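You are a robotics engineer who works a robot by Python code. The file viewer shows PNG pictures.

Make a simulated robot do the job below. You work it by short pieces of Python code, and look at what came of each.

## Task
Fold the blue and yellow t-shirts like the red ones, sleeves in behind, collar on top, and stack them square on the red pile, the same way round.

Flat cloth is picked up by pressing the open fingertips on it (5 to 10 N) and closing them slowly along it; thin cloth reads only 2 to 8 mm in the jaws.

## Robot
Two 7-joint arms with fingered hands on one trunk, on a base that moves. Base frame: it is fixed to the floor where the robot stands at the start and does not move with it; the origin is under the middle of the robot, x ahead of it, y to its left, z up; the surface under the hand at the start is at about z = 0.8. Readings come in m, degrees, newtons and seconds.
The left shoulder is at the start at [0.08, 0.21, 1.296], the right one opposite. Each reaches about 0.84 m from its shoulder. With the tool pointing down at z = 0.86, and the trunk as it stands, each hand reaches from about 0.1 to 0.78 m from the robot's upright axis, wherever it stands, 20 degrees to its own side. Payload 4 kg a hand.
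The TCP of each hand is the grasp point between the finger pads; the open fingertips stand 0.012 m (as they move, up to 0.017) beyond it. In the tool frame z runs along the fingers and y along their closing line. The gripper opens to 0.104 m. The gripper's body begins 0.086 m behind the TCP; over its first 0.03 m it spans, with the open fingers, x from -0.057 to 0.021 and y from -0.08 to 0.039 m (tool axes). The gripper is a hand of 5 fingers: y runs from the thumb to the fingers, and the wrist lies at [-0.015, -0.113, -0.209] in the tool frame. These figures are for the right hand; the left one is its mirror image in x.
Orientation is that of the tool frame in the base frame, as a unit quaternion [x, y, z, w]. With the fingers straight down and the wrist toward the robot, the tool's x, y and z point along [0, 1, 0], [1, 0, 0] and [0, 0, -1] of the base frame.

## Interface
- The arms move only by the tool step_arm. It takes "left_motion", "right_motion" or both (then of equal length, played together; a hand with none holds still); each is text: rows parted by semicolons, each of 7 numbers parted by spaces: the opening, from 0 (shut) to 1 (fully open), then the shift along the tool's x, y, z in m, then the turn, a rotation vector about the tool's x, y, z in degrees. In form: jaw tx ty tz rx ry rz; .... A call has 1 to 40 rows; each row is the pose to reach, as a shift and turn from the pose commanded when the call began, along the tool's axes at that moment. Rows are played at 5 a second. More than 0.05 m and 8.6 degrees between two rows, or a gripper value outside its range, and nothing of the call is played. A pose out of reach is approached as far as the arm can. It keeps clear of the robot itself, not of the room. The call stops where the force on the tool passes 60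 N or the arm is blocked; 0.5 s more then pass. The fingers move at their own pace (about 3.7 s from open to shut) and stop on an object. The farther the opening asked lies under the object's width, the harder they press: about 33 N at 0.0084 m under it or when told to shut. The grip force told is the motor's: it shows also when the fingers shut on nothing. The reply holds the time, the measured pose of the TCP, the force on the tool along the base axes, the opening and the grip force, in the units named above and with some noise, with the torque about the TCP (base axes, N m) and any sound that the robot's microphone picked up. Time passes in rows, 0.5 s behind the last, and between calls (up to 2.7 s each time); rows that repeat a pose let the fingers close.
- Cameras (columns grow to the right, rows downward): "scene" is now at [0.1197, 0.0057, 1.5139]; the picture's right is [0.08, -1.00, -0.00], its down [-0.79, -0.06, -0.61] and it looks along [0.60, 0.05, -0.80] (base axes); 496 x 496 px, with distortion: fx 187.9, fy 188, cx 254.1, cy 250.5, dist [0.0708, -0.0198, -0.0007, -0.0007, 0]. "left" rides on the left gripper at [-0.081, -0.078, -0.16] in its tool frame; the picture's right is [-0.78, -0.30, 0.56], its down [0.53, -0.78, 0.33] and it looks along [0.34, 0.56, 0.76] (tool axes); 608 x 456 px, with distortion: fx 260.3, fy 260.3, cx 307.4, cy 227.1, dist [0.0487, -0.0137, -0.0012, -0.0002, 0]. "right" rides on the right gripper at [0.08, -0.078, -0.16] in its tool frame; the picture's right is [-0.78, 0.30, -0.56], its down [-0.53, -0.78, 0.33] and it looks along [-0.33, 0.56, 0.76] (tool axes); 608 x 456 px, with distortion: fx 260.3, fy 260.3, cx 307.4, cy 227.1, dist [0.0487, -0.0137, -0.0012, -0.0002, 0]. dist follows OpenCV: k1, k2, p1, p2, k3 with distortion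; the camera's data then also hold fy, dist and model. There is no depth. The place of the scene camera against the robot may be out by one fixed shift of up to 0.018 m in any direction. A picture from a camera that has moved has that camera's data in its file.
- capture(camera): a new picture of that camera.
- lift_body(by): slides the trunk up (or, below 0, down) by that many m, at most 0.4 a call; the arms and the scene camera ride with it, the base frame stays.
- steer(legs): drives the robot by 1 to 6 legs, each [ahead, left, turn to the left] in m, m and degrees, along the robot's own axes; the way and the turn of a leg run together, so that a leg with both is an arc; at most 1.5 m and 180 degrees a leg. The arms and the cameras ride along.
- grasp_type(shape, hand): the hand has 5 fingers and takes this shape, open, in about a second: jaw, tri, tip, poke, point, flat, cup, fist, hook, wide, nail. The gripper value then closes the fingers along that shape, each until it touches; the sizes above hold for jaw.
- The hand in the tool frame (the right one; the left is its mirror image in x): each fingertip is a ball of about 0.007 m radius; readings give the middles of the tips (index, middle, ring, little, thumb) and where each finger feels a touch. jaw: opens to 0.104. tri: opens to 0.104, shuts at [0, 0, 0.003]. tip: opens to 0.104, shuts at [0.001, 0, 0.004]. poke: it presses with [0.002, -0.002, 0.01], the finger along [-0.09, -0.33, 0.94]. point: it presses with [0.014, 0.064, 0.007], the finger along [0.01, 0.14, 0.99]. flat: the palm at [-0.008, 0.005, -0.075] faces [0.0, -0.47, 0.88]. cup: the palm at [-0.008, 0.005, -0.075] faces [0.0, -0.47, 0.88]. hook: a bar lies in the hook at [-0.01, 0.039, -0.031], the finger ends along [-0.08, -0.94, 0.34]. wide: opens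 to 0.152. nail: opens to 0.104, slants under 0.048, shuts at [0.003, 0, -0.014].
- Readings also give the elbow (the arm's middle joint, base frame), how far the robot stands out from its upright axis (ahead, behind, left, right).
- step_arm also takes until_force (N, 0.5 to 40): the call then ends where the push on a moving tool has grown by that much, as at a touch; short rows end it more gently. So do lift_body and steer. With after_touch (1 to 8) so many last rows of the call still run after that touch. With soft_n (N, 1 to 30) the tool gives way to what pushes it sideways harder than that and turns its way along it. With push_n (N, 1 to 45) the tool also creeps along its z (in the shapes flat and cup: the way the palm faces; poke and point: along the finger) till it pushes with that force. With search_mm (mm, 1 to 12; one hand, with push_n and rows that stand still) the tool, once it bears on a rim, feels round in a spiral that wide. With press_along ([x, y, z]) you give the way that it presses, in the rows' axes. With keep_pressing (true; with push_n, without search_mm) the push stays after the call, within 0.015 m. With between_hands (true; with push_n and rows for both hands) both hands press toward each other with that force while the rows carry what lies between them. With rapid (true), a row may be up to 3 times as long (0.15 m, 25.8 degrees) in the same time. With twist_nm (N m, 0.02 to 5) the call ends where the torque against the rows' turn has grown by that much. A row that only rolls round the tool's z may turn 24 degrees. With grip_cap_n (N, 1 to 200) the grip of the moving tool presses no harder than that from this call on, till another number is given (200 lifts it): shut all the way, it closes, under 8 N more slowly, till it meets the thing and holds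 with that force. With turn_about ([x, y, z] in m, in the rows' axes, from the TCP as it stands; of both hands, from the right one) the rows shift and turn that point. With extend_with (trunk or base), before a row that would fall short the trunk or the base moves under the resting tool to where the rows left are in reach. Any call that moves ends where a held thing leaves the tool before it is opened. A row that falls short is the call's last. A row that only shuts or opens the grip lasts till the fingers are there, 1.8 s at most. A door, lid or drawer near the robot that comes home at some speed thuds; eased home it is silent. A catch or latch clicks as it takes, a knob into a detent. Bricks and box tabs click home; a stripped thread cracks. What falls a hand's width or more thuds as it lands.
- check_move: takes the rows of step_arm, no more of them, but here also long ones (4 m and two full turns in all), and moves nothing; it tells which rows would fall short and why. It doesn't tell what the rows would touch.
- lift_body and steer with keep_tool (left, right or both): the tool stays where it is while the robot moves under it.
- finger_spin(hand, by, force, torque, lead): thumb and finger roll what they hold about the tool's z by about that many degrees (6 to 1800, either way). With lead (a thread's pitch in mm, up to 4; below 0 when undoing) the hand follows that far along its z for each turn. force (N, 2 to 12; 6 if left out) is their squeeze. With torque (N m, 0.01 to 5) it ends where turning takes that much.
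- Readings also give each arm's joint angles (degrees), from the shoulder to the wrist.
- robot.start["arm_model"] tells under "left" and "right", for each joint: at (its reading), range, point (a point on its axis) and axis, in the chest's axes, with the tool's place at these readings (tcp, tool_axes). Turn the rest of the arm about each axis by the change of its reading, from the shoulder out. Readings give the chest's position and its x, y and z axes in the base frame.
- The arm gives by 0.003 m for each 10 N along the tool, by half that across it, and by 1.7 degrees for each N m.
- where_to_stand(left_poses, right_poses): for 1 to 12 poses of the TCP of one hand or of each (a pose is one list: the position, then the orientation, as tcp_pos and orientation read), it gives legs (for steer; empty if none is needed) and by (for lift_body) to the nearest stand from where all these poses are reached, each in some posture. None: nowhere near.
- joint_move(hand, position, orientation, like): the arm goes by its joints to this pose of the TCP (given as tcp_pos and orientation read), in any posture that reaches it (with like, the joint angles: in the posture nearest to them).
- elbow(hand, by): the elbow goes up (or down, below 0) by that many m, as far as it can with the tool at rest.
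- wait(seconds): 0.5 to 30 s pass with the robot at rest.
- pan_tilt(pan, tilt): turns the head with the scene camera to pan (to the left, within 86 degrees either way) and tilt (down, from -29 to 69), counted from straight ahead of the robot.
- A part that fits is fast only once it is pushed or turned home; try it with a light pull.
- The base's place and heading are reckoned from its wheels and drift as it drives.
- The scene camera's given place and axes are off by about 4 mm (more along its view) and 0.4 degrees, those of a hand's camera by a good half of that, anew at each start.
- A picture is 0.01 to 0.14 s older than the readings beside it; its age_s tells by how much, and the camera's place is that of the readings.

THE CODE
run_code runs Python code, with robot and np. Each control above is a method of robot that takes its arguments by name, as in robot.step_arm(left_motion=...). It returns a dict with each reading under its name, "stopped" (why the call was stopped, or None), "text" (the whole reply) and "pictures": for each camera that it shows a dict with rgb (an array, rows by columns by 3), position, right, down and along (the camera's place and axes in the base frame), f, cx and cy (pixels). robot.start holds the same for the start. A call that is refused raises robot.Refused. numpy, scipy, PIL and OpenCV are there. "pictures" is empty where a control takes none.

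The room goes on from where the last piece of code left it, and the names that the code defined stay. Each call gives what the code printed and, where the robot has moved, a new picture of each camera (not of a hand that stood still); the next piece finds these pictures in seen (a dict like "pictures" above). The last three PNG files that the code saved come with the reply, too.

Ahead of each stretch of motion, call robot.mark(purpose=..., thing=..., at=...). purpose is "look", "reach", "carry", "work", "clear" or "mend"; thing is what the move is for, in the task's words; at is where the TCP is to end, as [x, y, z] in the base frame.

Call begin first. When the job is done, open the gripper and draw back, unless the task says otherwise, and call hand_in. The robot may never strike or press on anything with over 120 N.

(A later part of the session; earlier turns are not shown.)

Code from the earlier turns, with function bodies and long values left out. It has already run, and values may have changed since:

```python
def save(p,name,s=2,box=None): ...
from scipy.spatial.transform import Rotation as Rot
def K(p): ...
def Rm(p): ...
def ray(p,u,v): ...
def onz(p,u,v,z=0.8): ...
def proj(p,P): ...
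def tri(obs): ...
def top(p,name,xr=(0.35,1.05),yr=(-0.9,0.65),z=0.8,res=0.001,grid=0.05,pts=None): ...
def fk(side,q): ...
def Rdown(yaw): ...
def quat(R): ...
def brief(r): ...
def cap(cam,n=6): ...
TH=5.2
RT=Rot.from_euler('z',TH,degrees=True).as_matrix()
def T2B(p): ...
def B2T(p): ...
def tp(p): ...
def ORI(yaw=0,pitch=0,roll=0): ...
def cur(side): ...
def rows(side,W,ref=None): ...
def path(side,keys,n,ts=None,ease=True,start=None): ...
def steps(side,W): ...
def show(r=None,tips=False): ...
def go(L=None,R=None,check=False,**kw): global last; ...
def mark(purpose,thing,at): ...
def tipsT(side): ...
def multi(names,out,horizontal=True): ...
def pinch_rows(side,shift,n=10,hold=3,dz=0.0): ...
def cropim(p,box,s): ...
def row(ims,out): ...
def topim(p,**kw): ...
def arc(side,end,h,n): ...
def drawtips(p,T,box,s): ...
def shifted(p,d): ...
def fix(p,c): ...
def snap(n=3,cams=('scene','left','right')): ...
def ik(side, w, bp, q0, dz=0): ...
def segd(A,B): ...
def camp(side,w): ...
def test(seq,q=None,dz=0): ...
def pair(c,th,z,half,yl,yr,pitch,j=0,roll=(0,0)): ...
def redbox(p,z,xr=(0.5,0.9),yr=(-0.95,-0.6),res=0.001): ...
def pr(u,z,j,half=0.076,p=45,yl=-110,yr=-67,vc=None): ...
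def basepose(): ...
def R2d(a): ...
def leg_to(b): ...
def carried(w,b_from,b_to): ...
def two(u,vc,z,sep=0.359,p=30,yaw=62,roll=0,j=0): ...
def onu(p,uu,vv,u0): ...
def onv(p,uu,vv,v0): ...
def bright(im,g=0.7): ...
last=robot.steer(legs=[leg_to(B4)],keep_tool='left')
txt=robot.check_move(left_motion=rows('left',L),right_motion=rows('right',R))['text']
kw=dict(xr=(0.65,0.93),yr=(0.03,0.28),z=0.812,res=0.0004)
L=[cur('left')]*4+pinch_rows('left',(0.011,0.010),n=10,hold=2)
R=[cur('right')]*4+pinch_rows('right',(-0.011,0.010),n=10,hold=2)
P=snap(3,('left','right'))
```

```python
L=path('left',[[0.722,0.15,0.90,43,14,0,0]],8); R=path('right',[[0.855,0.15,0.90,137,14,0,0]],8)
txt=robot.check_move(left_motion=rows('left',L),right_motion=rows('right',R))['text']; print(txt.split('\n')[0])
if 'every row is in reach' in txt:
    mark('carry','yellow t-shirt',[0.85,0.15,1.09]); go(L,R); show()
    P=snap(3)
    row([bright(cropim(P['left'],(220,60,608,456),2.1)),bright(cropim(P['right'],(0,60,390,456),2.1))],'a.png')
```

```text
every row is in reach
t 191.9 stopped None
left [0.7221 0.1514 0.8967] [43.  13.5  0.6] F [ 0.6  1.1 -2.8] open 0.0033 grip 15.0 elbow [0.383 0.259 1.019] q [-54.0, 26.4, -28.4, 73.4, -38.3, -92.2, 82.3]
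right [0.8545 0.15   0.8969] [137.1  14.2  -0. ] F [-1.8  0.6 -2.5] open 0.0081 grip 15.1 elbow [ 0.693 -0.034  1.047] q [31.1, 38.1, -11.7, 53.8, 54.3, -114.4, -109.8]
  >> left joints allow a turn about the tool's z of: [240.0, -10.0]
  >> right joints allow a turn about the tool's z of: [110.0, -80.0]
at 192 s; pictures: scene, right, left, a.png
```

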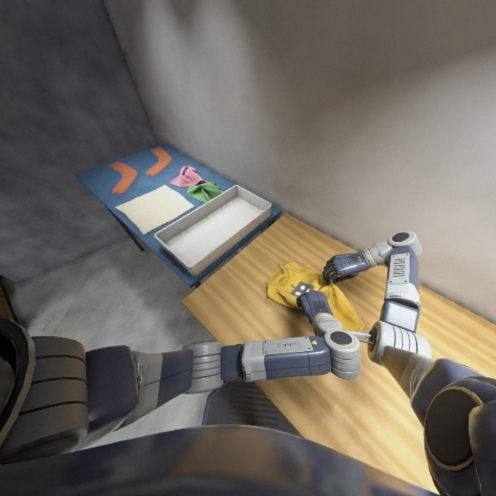

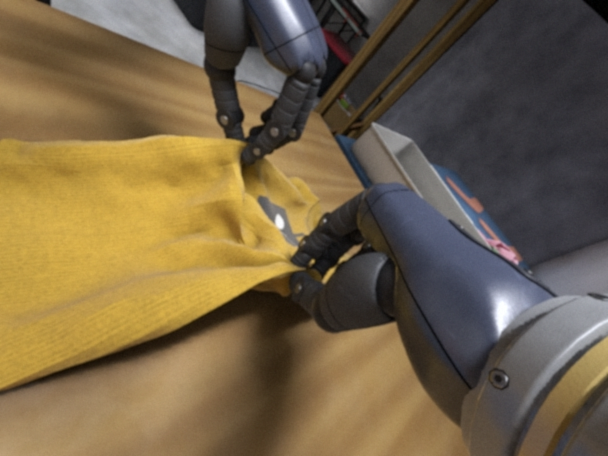

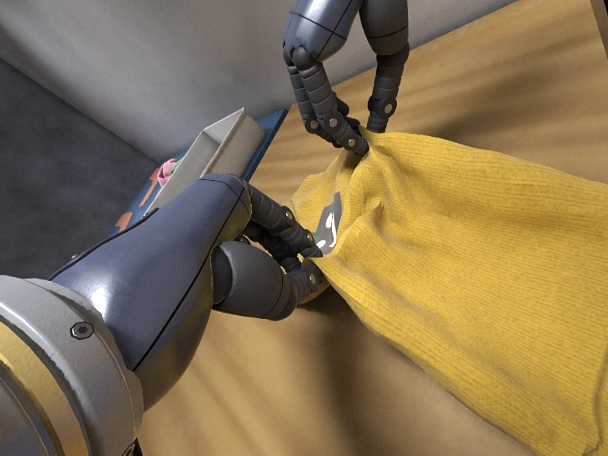

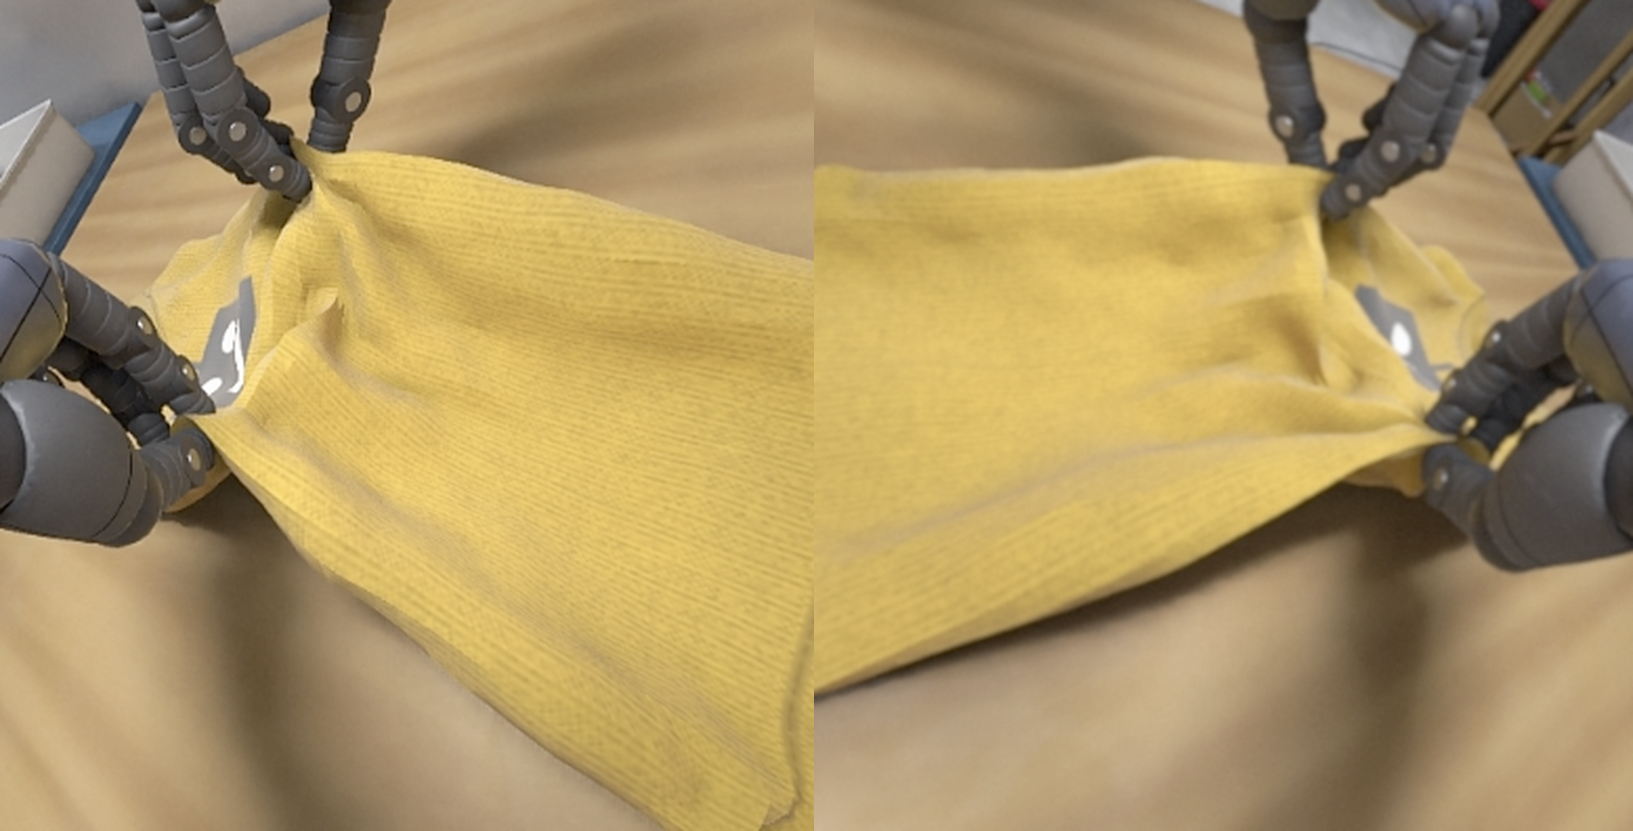

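```python
def pair2(c,th,z,half,yl,yr,pitch,j=0):
    # th=0: right hand toward the wall; th=-90: right hand on the right
    d=half*np.array([np.cos(np.radians(th)),np.sin(np.radians(th))])
    return [c[0]-d[0],c[1]-d[1],z,yl+th,pitch,0,j],[c[0]+d[0],c[1]+d[1],z,yr+th,pitch,0,j]
ks=[pair2((0.789,0.15),0,0.98,0.070,47,126,18),pair2((0.79,0.145),-6,1.05,0.071,50,121,22),pair2((0.795,0.13),-18,1.115,0.071,50,120,26)]
L=path('left',[k[0] for k in ks],16); R=path('right',[k[1] for k in ks],16)
txt=robot.check_move(left_motion=rows('left',L),right_motion=rows('right',R))['text']; print(txt.split('\n')[0],steps('right',R))
if 'every row is in reach' in txt:
    mark('carry','yellow t-shirt',R[-1]); go(L,R); show()
    P24=snap(3)
    row([bright(cropim(P24['left'],(220,60,608,456),2.1)),bright(cropim(P24['right'],(0,60,390,456),2.1))],'a.png')
    row([bright(cropim(P24['scene'],(240,190,420,350),5))],'b.png')
```

```text
every row is in reach (np.float64(0.01833150898848432), np.float64(3.0026362171437273))
t 195.6 stopped None
left [0.7276 0.1514 1.1146] [31.9 26.2  0.1] F [ 2.9  1.4 -3.9] open 0.0019 grip 15.1 elbow [0.439 0.252 1.05 ] q [-51.3, 38.5, -32.7, 98.1, -42.5, -105.8, 53.8]
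right [0.8624 0.1087 1.1156] [102.1  25.8   0. ] F [-0.8  0.1 -4.3] open 0.0081 grip 14.9 elbow [ 0.693 -0.143  1.065] q [63.6, 43.1, -31.6, 90.6, 92.6, -103.8, -56.3]
  >> left joints allow a turn about the tool's z of: [240.0, -20.0]
  >> right joints allow a turn about the tool's z of: [210.0, -130.0]
at 197 s; pictures: scene, right, left, a.png, b.png
```

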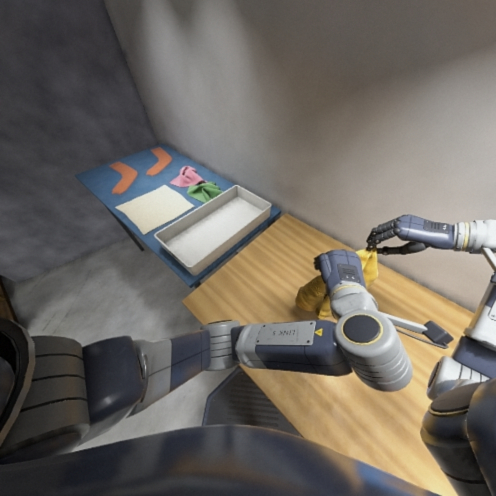

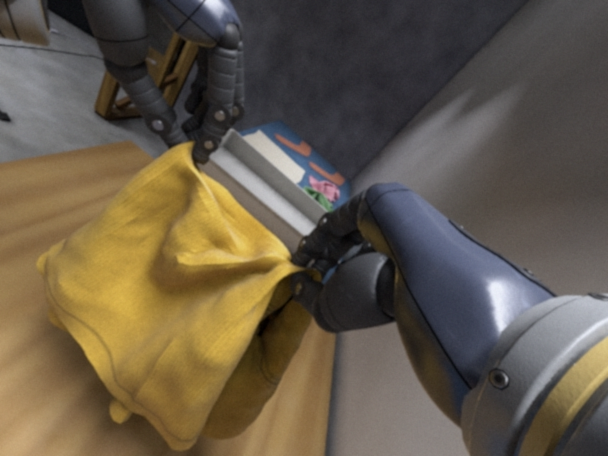

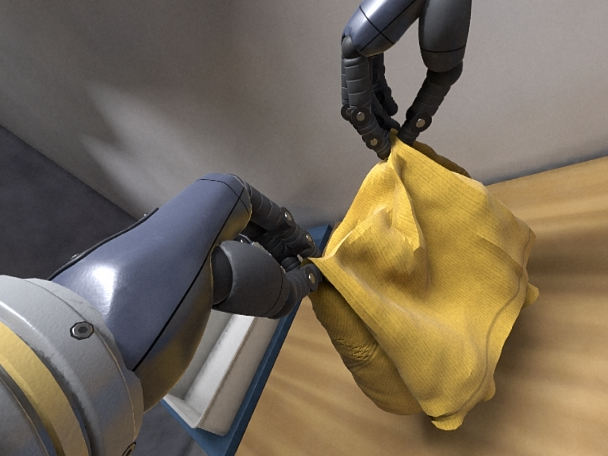

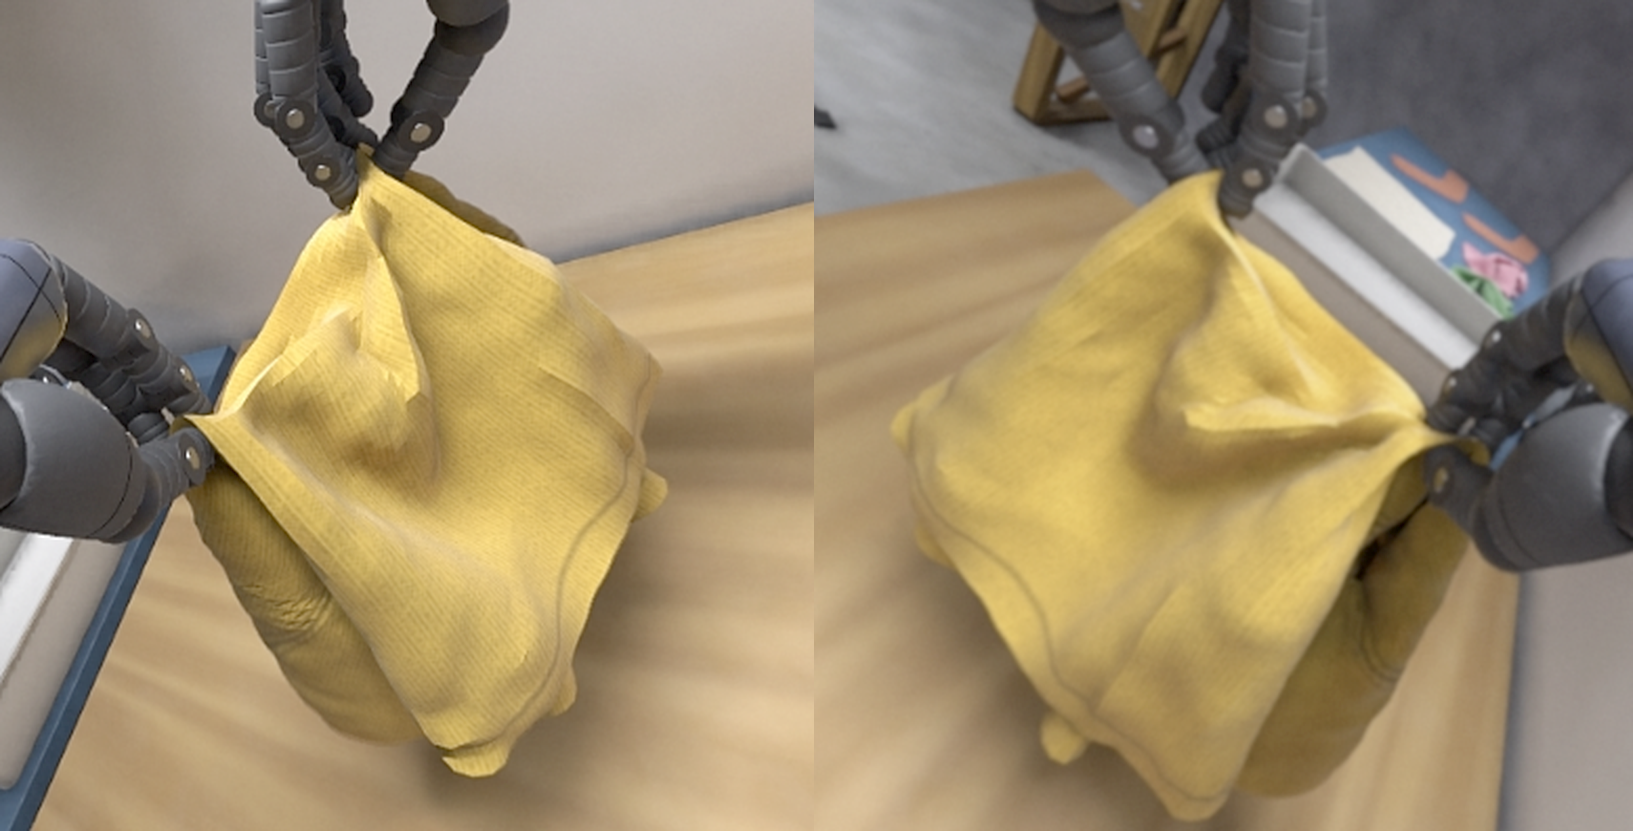

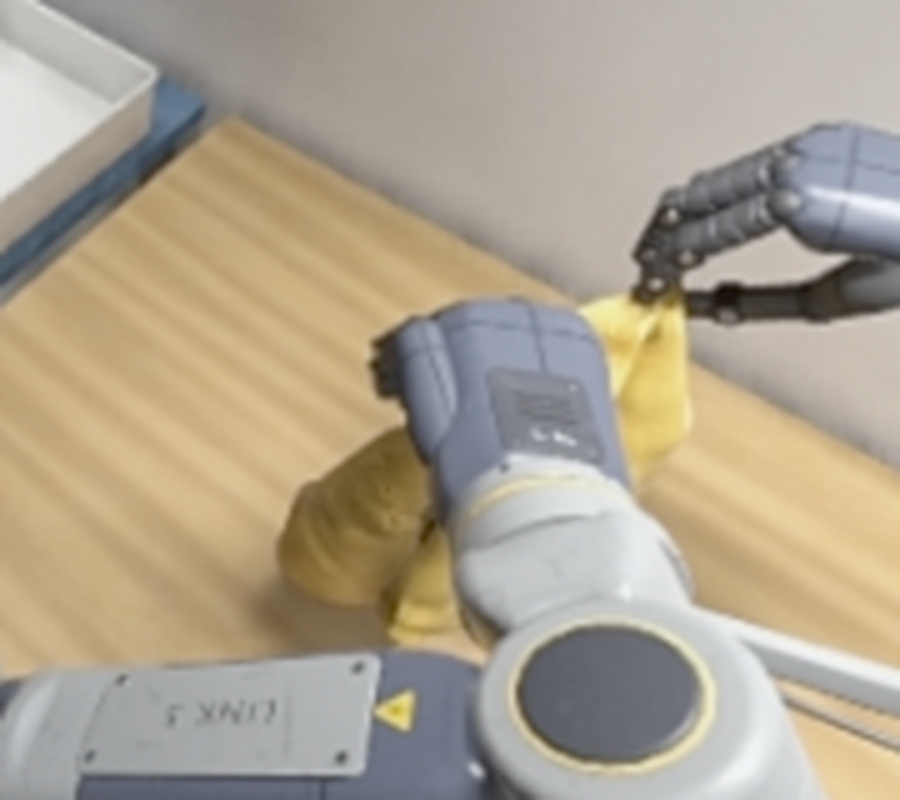

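```python
Sq,Lq,Rq=P24['scene'],P24['left'],P24['right']
c3=np.array([0.795,0.13,1.115]); e3=np.array([0.951,-0.309,0]); n3=np.array([0.309,0.951,0])
def loc(X): return np.array([(X-c3)@e3,(X-c3)@n3,X[2]-c3[2]]).round(3)
def onpl(p,uu,vv,off):
    d=ray(p,uu,vv); o=p['position']; return o+d*((c3+off*n3-o)@n3)/(d@n3)
for name,obs in dict(hemL=[(Lq,446,430),(Rq,38,263)],hemR=[(Lq,535,236),(Rq,182,450)],nub=[(Lq,537,297),(Rq,119,422)],sag=[(Lq,420,248),(Rq,178,258)]).items():
    X,er=tri(obs); print(name,loc(X),er)
for uv in [(322,322),(355,380),(395,412)]: print('Lbulge',uv,[loc(onpl(Lq,*uv,o)) for o in (0,0.02,0.04)])
for uv in [(312,315),(277,388),(232,437)]: print('Rbulge',uv,[loc(onpl(Rq,*uv,o)) for o in (0,0.02,0.04)])
for uv in [(298,288),(296,302),(308,311),(318,278)]: print('Sbulge',uv,[loc(onpl(Sq,*uv,o)) for o in (0,0.02,0.04)])
print(loc(Sq['position']),loc(Lq['position']),loc(Rq['position']))
print(robot.wait(seconds=0.5)['left_opening'] if False else last['left_fingertips'])
```

```text
hemL [-0.099 -0.047 -0.173] [array([5. , 3.6]), array([ 5.2, -2.3])]
hemR [ 0.11  -0.044 -0.175] [array([-0.4, -0.1]), array([-0.4,  0.5])]
nub [ 0.058 -0.055 -0.208] [array([1.2, 0.4]), array([ 1.1, -0.9])]
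sag [-0.002 -0.03  -0.054] [array([0.1, 0. ]), array([ 0., -0.])]
Lbulge (322, 322) [array([-0.093, -0.   , -0.037]), array([-0.092,  0.02 , -0.055]), array([-0.091,  0.04 , -0.073])]
Lbulge (355, 380) [array([-0.113,  0.   , -0.102]), array([-0.114,  0.02 , -0.128]), array([-0.116,  0.04 , -0.154])]
Lbulge (395, 412) [array([-0.115,  0.   , -0.173]), array([-0.117,  0.02 , -0.208]), array([-0.119,  0.04 , -0.242])]
Rbulge (312, 315) [array([ 0.096,  0.   , -0.016]), array([ 0.099,  0.02 , -0.032]), array([ 0.102,  0.04 , -0.047])]
Rbulge (277, 388) [array([ 0.126,  0.   , -0.094]), array([ 0.133,  0.02 , -0.12 ]), array([ 0.14 ,  0.04 , -0.145])]
Rbulge (232, 437) [array([ 0.141,  0.   , -0.188]), array([ 0.15 ,  0.02 , -0.225]), array([ 0.159,  0.04 , -0.263])]
Sbulge (298, 288) [array([-0.191,  0.   ,  0.051]), array([-0.161,  0.02 , -0.015]), array([-0.13 ,  0.04 , -0.082])]
Sbulge (296, 302) [array([-0.177, -0.   , -0.037]), array([-0.144,  0.02 , -0.121]), array([-0.11 ,  0.04 , -0.204])]
Sbulge (308, 311) [array([-0.089, -0.   , -0.219]), array([-0.039,  0.02 , -0.337]), array([ 0.012,  0.04 , -0.456])]
Sbulge (318, 278) [array([-0.137,  0.   ,  0.044]), array([-0.096,  0.02 , -0.024]), array([-0.054,  0.04 , -0.092])]
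[-0.352 -0.104  0.399] [-0.1   -0.161  0.105] [ 0.07  -0.161  0.11 ]
[[-0.0064, 0.0108, 0.0052], [0.0111, 0.0066, 0.0023], [0.0276, 0.0026, 0.0011], [0.0437, 0.0042, -0.0117], [-0.0016, -0.0032, 0.0009]]
at 197 s; pictures: none, as the robot has not moved
```

```python
ks=[pair2((0.79,0.04),-8,1.085,0.071,42,118,24),pair2((0.785,0.0),0,1.035,0.071,36,116,20),pair2((0.785,0.06),0,0.985,0.072,42,118,16),pair2((0.785,0.15),0,0.905,0.073,48,118,8),pair2((0.785,0.225),0,0.84,0.074,50,120,0)]
ts=[0.2,0.36,0.56,0.79,1]
L=path('left',[k[0] for k in ks],28,ts=ts); R=path('right',[k[1] for k in ks],28,ts=ts)
txt=robot.check_move(left_motion=rows('left',L),right_motion=rows('right',R))['text']; print(txt,steps('right',R))
```

```text
left hand would fall short: row 2, 3, 4, 5 (row 2: the arm would meet the other arm; short by 0.004 m and 0.0 degrees; another posture of the arm reaches the last pose; with extend_with the robot looks for a place from which the rows are in reach)
right hand would fall short: row 4 (row 4: the arm would meet the other arm; short by 0.007 m and 1.0 degrees; another posture of the arm reaches the last pose; with extend_with the robot looks for a place from which the rows are in reach)
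left fingertips at the last pose, as now bent (base frame): [[0.698, 0.294, 0.835], [0.681, 0.3, 0.837], [0.666, 0.307, 0.839], [0.654, 0.316, 0.852], [0.686, 0.285, 0.839]]
right fingertips at the last pose, as now bent (base frame): [[0.823, 0.308, 0.835], [0.838, 0.317, 0.837], [0.854, 0.323, 0.84], [0.865, 0.333, 0.852], [0.836, 0.299, 0.84]] (np.float64(0.023779958978349846), np.float64(2.0928242527813494))
at 197 s; pictures: scene
```

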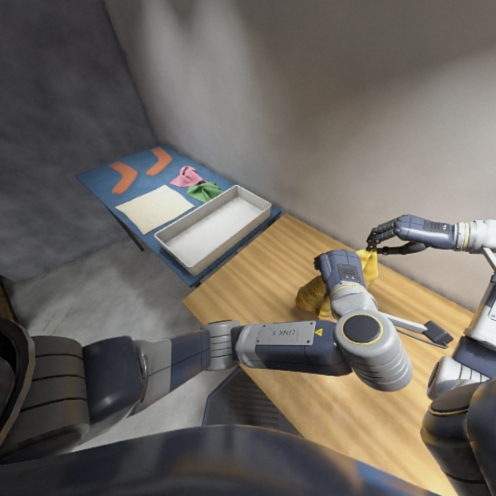

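```python
def drape(th,c0,yl,yr):
    nn=np.array([-np.sin(np.radians(th)),np.cos(np.radians(th))]); c0=np.array(c0)
    ks=[pair2(c0+0.035*nn,th,1.085,0.071,yl,yr,22),pair2(c0,th,1.035,0.071,yl,yr,18),pair2(c0+0.06*nn,th,0.985,0.072,yl+3,yr,14),pair2(c0+0.15*nn,th,0.905,0.073,yl+6,yr,8),pair2(c0+0.225*nn,th,0.84,0.074,yl+8,yr+2,0)]
    ts=[0.2,0.36,0.56,0.79,1]
    return path('left',[k[0] for k in ks],28,ts=ts),path('right',[k[1] for k in ks],28,ts=ts)
for th,c0,yl,yr in [(-20,(0.74,0.01),40,122),(-20,(0.75,0.03),36,124),(-30,(0.72,0.01),42,124),(-15,(0.76,0.04),32,122),(0,(0.79,0.04),22,118)]:
    L,R=drape(th,c0,yl,yr); print(th,c0,yl,yr,robot.check_move(left_motion=rows('left',L),right_motion=rows('right',R))['text'].split('\n')[0][:150])
```

```text
-20 (0.74, 0.01) 40 122 left hand would fall short: row 3 (row 3: the arm would meet the other arm; short by 0.013 m and 2.0 degrees; another posture of the arm reaches the l
-20 (0.75, 0.03) 36 124 every row is in reach
-30 (0.72, 0.01) 42 124 every row is in reach
-15 (0.76, 0.04) 32 122 every row is in reach
0 (0.79, 0.04) 22 118 left hand would fall short: row 4, 5 (row 4: the arm would meet the other arm; short by 0.005 m and 1.0 degrees; another posture of the arm reaches th
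at 197 s; pictures: scene
```

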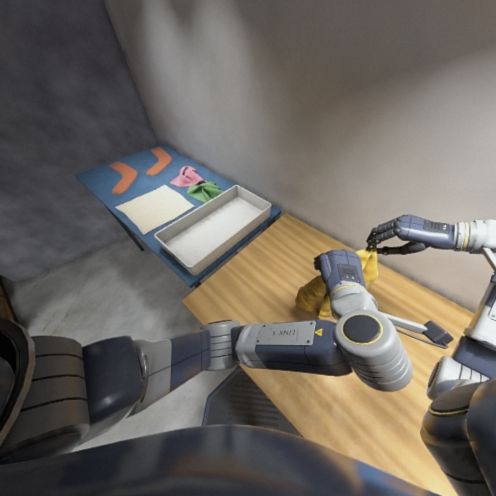

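```python
ok=False
for th,c0,yl,yr in [(-30,(0.69,0.01),42,124),(-30,(0.70,0.01),40,124),(-30,(0.72,0.01),42,124)]:
    L,R=drape(th,c0,yl,yr); t_=robot.check_move(left_motion=rows('left',L),right_motion=rows('right',R))['text'].split('\n')[0]; print(th,c0,t_[:100])
    if 'every row' in t_: ok=True; break
def rotp(p,a):
    # camera data in axes turned by a degrees from the table axes
    M=Rot.from_euler('z',-a,degrees=True).as_matrix(); q=dict(p)
    for k in ('position','right','down','along'): q[k]=M@p[k]
    return q
if ok:
    mark('mend','yellow t-shirt',R[-1]); go(L,R); show()
    P25=snap(4)
    kw=dict(xr=(0.42,0.78),yr=(0.28,0.66),z=0.812,res=0.0007)
    row([topim(rotp(P25[c],-30),**kw) for c in ('scene','left','right')],'a.png')
```

```text
-30 (0.69, 0.01) right hand would fall short: row 9, 10, 11, 12, 13 (row 9: joint 1, 6 at its end (1 is at the should
-30 (0.7, 0.01) right hand would fall short: row 10, 11, 12 (row 10: joint 1, 6 at its end (1 is at the shoulder); s
-30 (0.72, 0.01) every row is in reach
t 202.7 stopped None
left [0.7672 0.2421 0.8396] [20.4  0.2 -0.4] F [ 1.4 -1.1  0.2] open 0.0019 grip 15.2 elbow [0.366 0.301 1.012] q [-31.6, 22.8, -23.0, 72.2, -14.6, -63.5, 41.3]
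right [0.8973 0.1688 0.84  ] [95.9  0.1 -0.4] F [-2.3 -0.6 -1.4] open 0.0078 grip 14.9 elbow [ 0.677 -0.12   1.047] q [56.5, 35.8, -59.7, 67.1, 64.4, -71.1, -68.6]
  >> left joints allow a turn about the tool's z of: [120.0, -90.0]
  >> right joints allow a turn about the tool's z of: [230.0, -110.0]
at 203 s; pictures: scene, right, left, a.png
```

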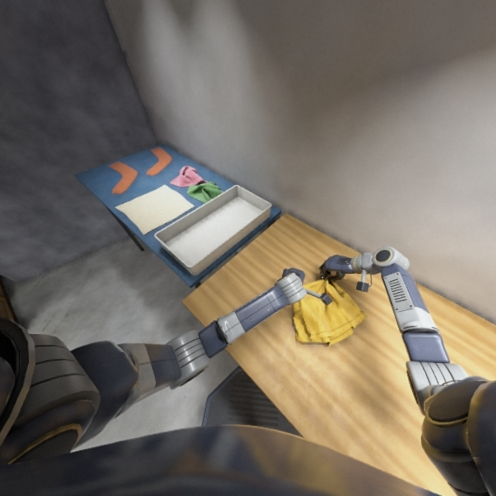

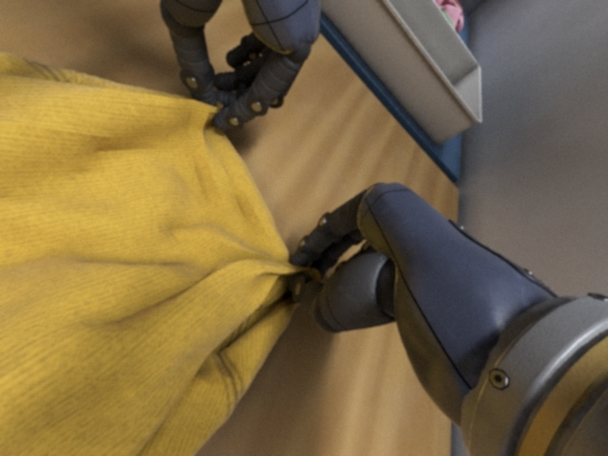

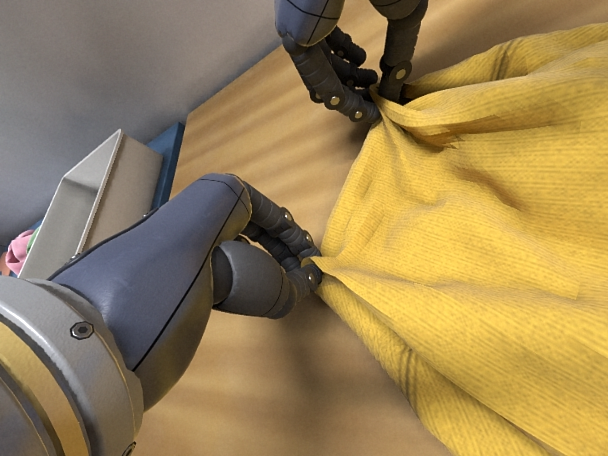

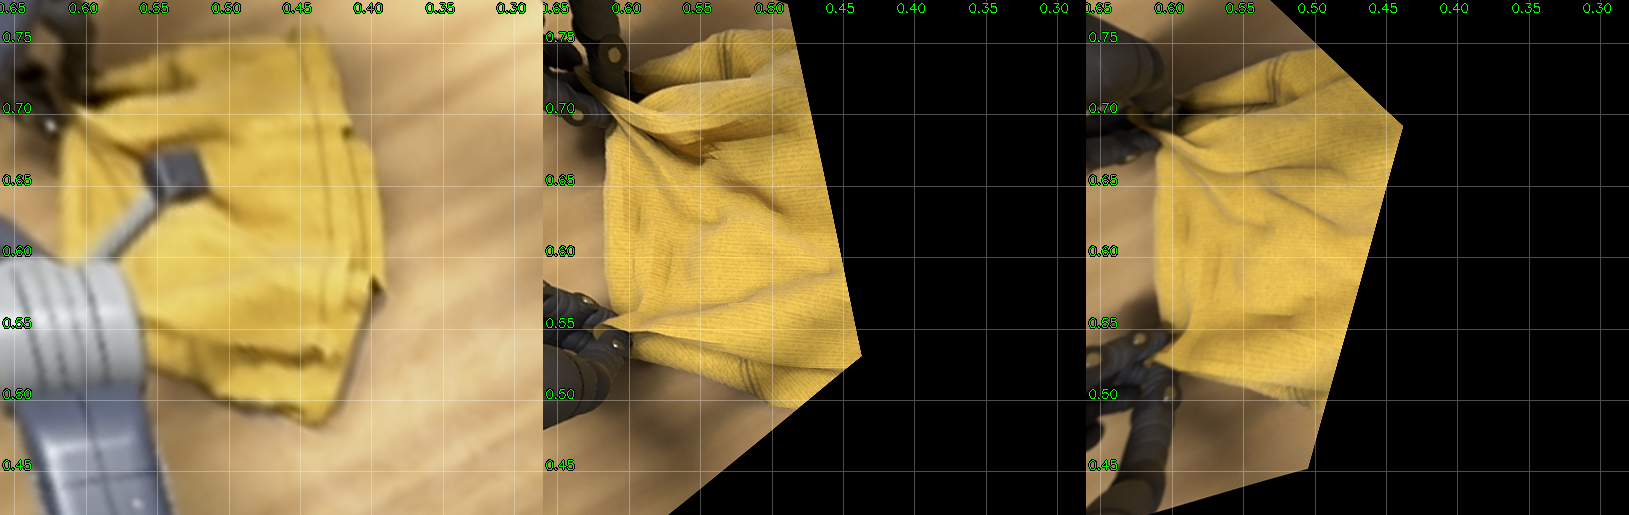

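```python
def setframe(a):
    global TH,RT
    TH=a; RT=Rot.from_euler('z',TH,degrees=True).as_matrix()
setframe(5.2-30); show(); print(basepose())
cl,cr=cur('left'),cur('right')
KL=[[cl[0],cl[1]+0.002,0.83,50,0,0,0],[cl[0]-0.002,cl[1]+0.002,0.829,50,0,0,0.15],[cl[0]-0.006,cl[1]+0.003,0.829,50,0,0,0.3],[cl[0]-0.03,cl[1]+0.012,0.84,50,0,0,0.36],[cl[0]-0.045,cl[1]-0.01,0.90,50,0,0,0.4],[0.50,0.50,0.93,48,0,0,0.4]]
KR=[[cr[0],cr[1]+0.002,0.83,126,0,0,0],[cr[0]+0.002,cr[1]+0.002,0.829,126,0,0,0.17],[cr[0]+0.006,cr[1]+0.003,0.829,126,0,0,0.3],[cr[0]+0.03,cr[1]+0.012,0.84,124,0,0,0.36],[cr[0]+0.045,cr[1]-0.01,0.90,120,0,0,0.4],[0.74,0.50,0.93,115,0,0,0.4]]
ts=np.array([2,4,6,9,13,18])/18
L=path('left',KL,18,ts=ts,ease=False); R=path('right',KR,18,ts=ts,ease=False)
txt=robot.check_move(left_motion=rows('left',L),right_motion=rows('right',R))['text']; print(txt.split('\n')[0])
if 'every row is in reach' in txt:
    mark('clear','yellow t-shirt',R[-1]); go(L,R); show()
    P26=snap(4)
    kw=dict(xr=(0.44,0.80),yr=(0.33,0.68),z=0.815,res=0.00062)
    row([topim(P26[c],**kw) for c in ('scene','left','right')],'a.png')
```

```text
t 202.7 stopped None
left [0.5434 0.5932 0.8396] [50.4  0.2 -0.4] F [ 1.8 -0.3  0.2] open 0.0019 grip 15.2 elbow [0.166 0.444 1.012] q [-31.6, 22.8, -23.0, 72.2, -14.6, -63.5, 41.3]
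right [0.6927 0.5948 0.84  ] [ 1.259e+02  1.000e-01 -4.000e-01] F [-1.7 -1.6 -1.4] open 0.0078 grip 14.9 elbow [0.646 0.235 1.047] q [56.5, 35.8, -59.7, 67.1, 64.4, -71.1, -68.6]
  >> left joints allow a turn about the tool's z of: [120.0, -90.0]
  >> right joints allow a turn about the tool's z of: [230.0, -110.0]
[ 0.2565821   0.22596275 67.6       ]
every row is in reach
t 207.0 stopped None
left [0.5005 0.5008 0.9305] [48.1 -0.3 -0. ] F [ 0.1  0.4 -0.2] open 0.0407 grip 0.1 elbow [0.145 0.421 1.003] q [-36.9, 16.7, -27.1, 98.8, -17.7, -86.6, 41.8]
right [0.7402 0.5003 0.9304] [ 1.153e+02 -1.000e-01  3.000e-01] F [ 0.3 -0.5 -1.1] open 0.04 grip 0.0 elbow [0.635 0.172 1.043] q [78.1, 34.7, -58.9, 88.3, 63.0, -87.6, -59.1]
  >> left joints allow a turn about the tool's z of: [220.0, -150.0]
  >> right joints allow a turn about the tool's z of: [140.0, -140.0]
at 207 s; pictures: scene, right, left, a.png
```

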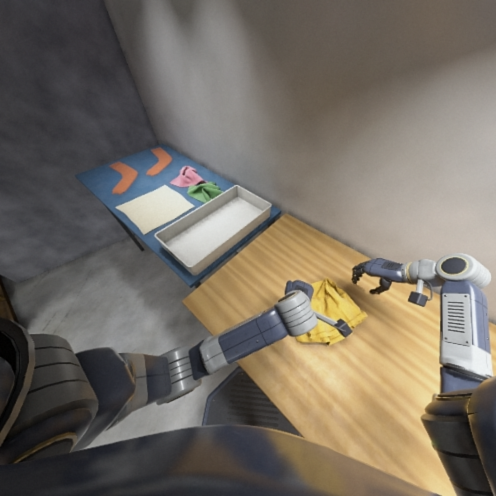

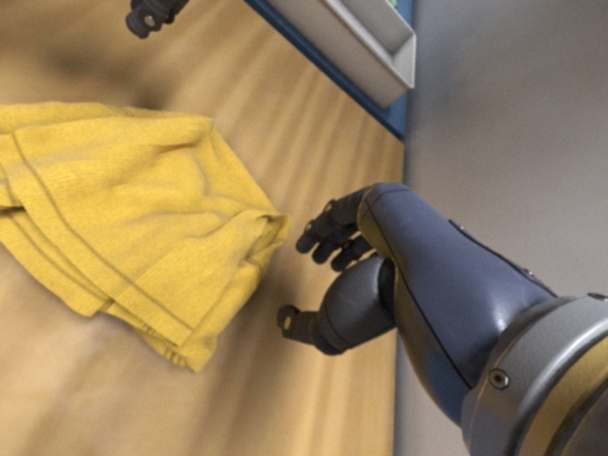

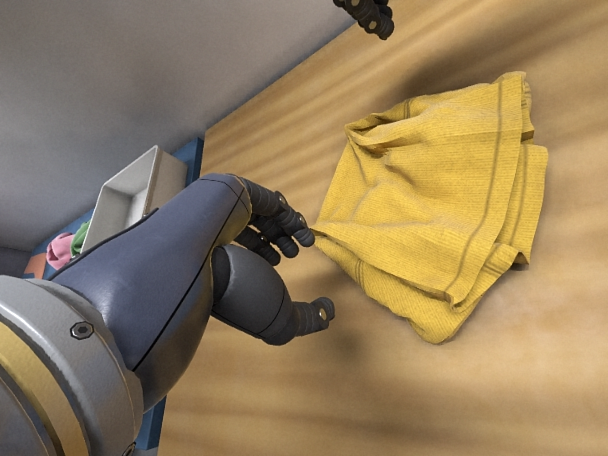

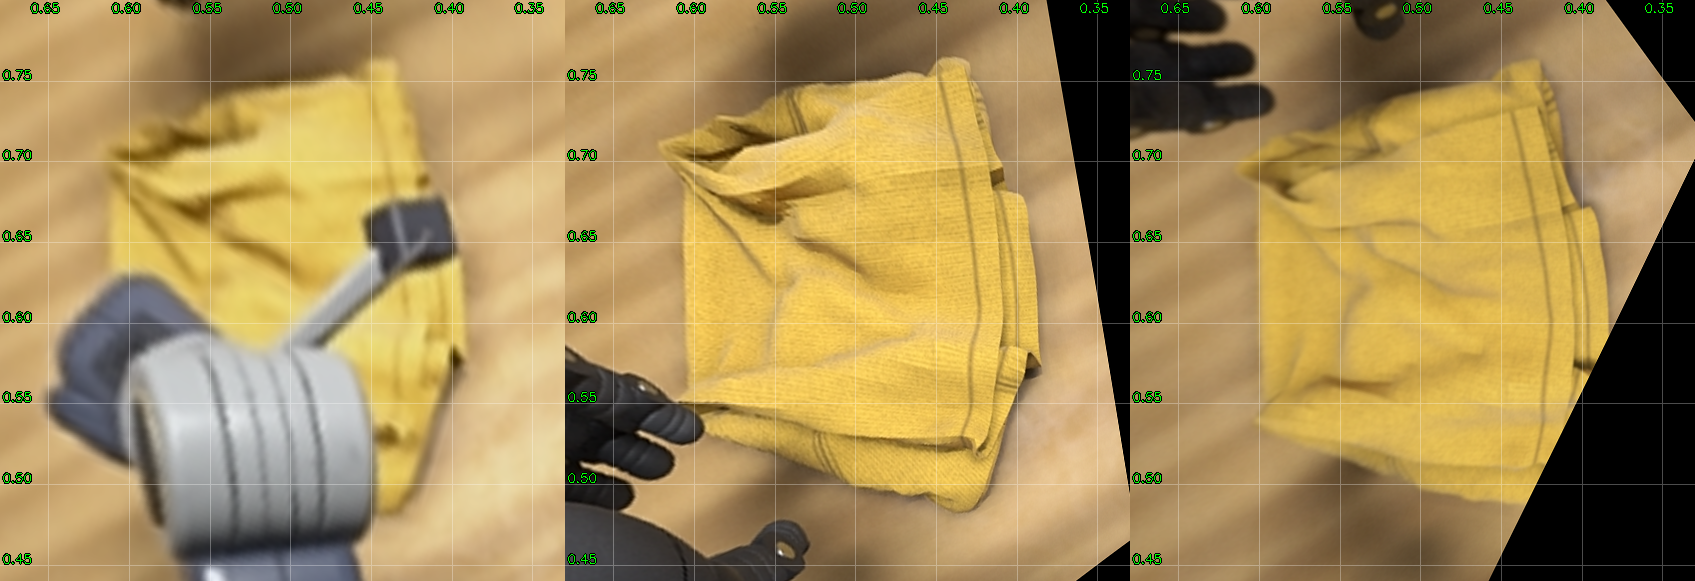

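```python
Sq,Lq,Rq=P26['scene'],P26['left'],P26['right']
row([cropim(Lq,(400,55,570,355),3),cropim(Rq,(0,120,240,385),3.4)],'a.png')
for name,obs in dict(farhem=[(Lq,523,72),(Rq,183,345)],farhemstitch=[(Lq,501,80),(Rq,193,329)],collarfar=[(Lq,548,149),(Rq,90,317)],foldfar=[(Lq,346,127),(Rq,289,217)],foldnear=[(Lq,312,231),(Rq,211,119)]).items():
    X,er=tri(obs); print(name,X.round(3),er)
print(Lq['position'],Rq['position'])
```

```text
farhem [0.732 0.427 0.847] [array([-0.2,  0. ]), array([-0.2,  0.1])]
farhemstitch [0.728 0.44  0.846] [array([ 1.5, -0.1]), array([ 1.2, -1. ])]
collarfar [0.673 0.395 0.821] [array([-0., -0.]), array([-0.,  0.])]
foldfar [0.697 0.604 0.829] [array([1.5, 0.5]), array([ 1.3, -1. ])]
foldnear [0.546 0.594 0.826] [array([0.6, 0.2]), array([ 0.5, -0.4])]
[0.50735927 0.3870203  1.08781144] [0.70048133 0.39605823 1.09051471]
at 207 s; pictures: a.png
```

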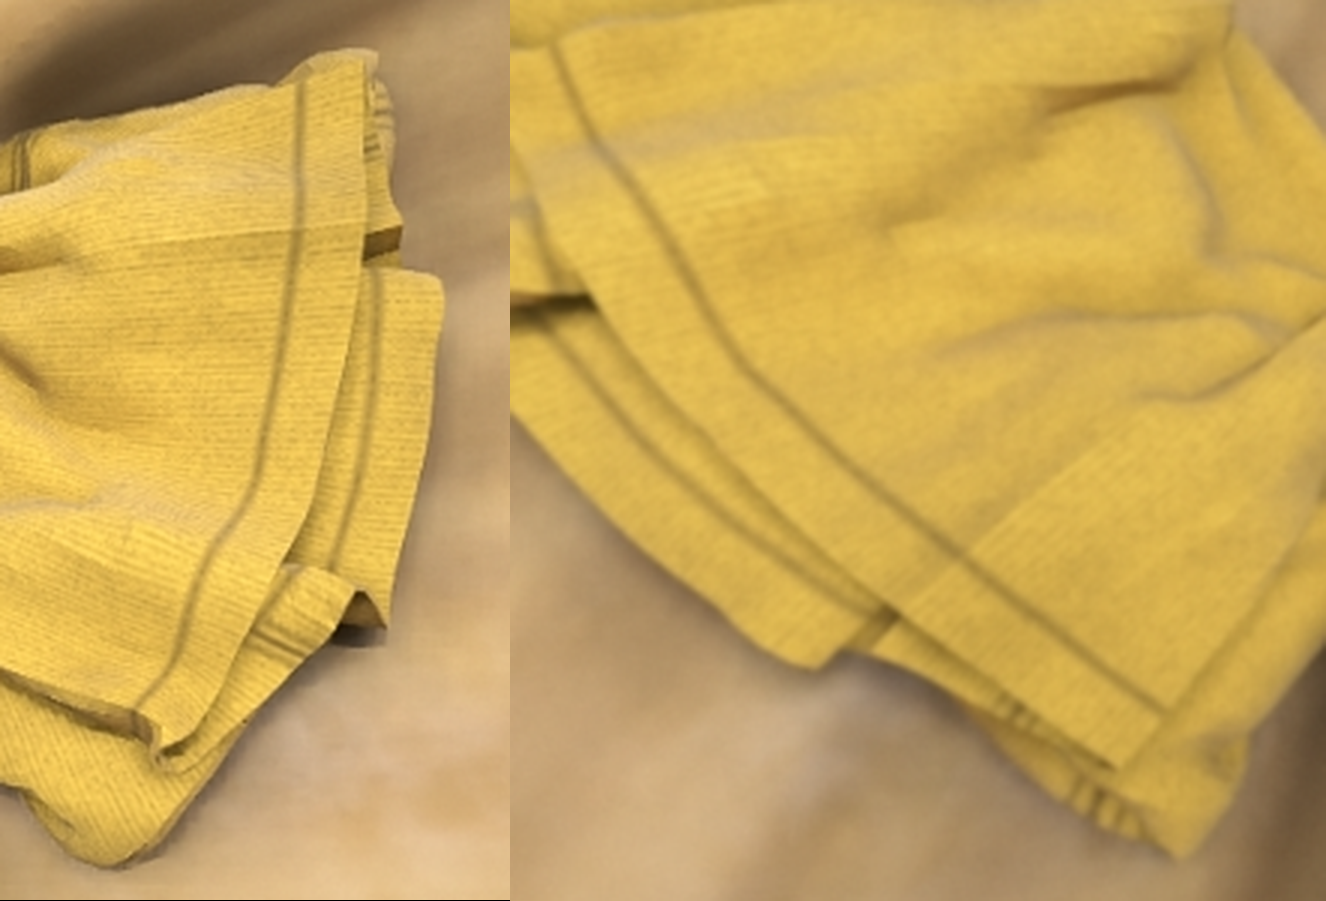

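```python
P=snap(4); show(tips=True)
a=bright(topim(P['scene'],xr=(0.42,0.85),yr=(0.28,0.85),z=0.82,res=0.0007))
a.save('a.png')
row([bright(cropim(P['left'],(0,0,608,456),1.4)),bright(cropim(P['right'],(0,0,608,456),1.4))],'b.png')
row([bright(topim(P['left'],xr=(0.42,0.85),yr=(0.3,0.7),z=0.825,res=0.0006)),bright(topim(P['right'],xr=(0.42,0.85),yr=(0.3,0.7),z=0.825,res=0.0006))],'c.png')
```

```text
t 207.0 stopped None
left [0.5005 0.5008 0.9305] [48.1 -0.3 -0. ] F [ 0.1  0.4 -0.2] open 0.0407 grip 0.1 elbow [0.145 0.421 1.003] q [-36.9, 16.7, -27.1, 98.8, -17.7, -86.6, 41.8]
   tips [[-0.0058, 0.0284, 0.0042], [0.0112, 0.0268, 0.0036], [0.0278, 0.0276, -0.0001], [0.0437, 0.0302, -0.0123], [0.0001, -0.0285, 0.003]]
right [0.7402 0.5003 0.9304] [ 1.153e+02 -1.000e-01  3.000e-01] F [ 0.3 -0.5 -1.1] open 0.04 grip 0.0 elbow [0.635 0.172 1.043] q [78.1, 34.7, -58.9, 88.3, 63.0, -87.6, -59.1]
   tips [[0.0063, 0.027, 0.0041], [-0.0107, 0.028, 0.0042], [-0.0279, 0.0272, 0.0003], [-0.043, 0.0296, -0.0122], [-0.0001, -0.028, 0.0027]]
  >> left joints allow a turn about the tool's z of: [220.0, -150.0]
  >> right joints allow a turn about the tool's z of: [140.0, -140.0]
at 207 s; pictures: a.png, b.png, c.png
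```

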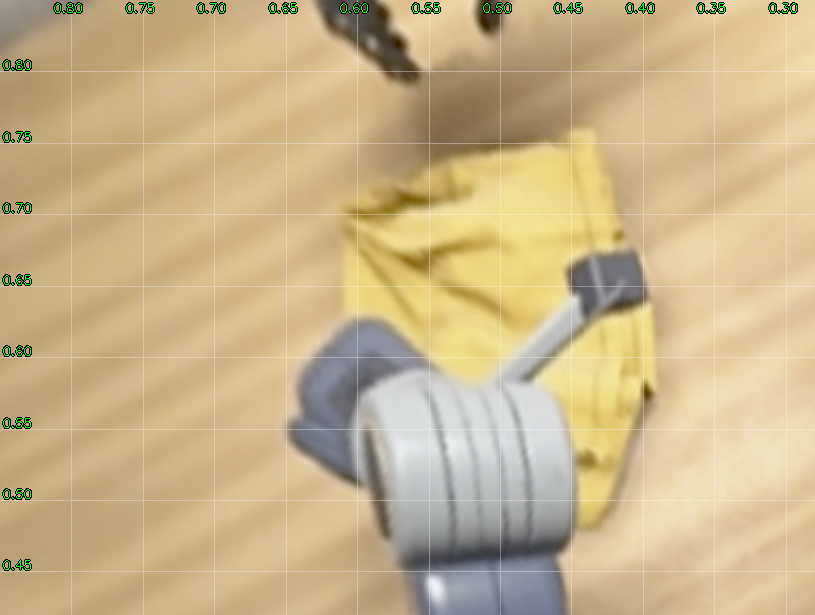

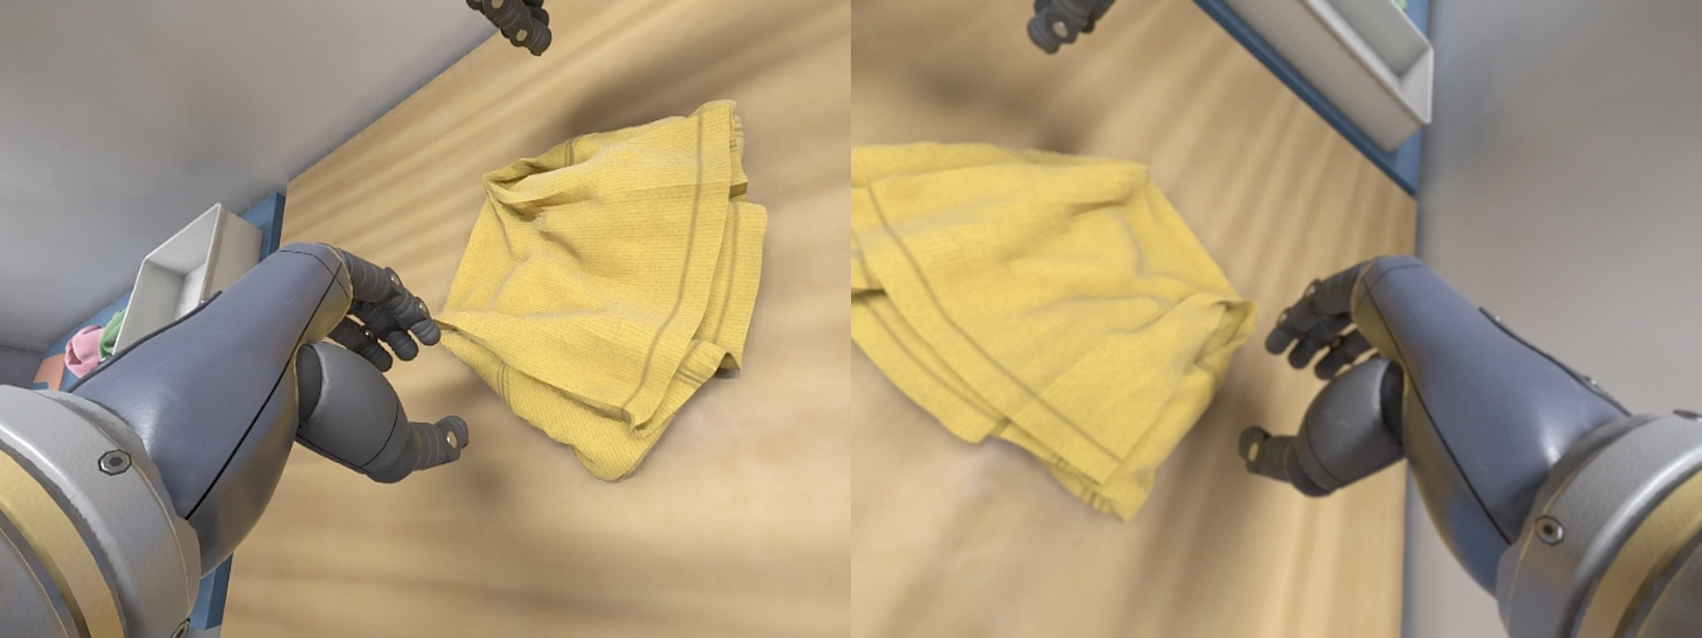

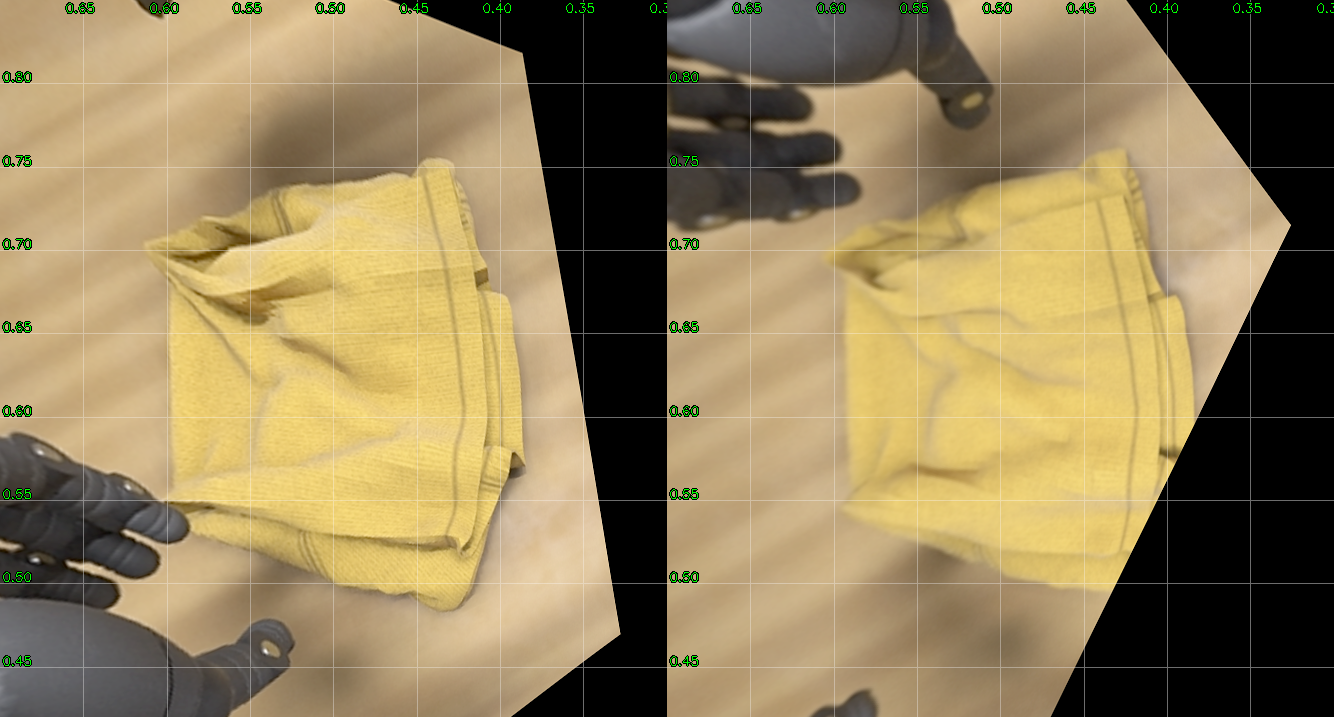

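```python
bright(cropim(P['left'],(380,50,580,360),3.6)).save('a.png')
bright(cropim(P['right'],(0,150,240,390),4)).save('b.png')
bright(cropim(P['scene'],(0,0,496,496),2)).save('c.png')
```

```text
at 207 s; pictures: a.png, b.png, c.png
```

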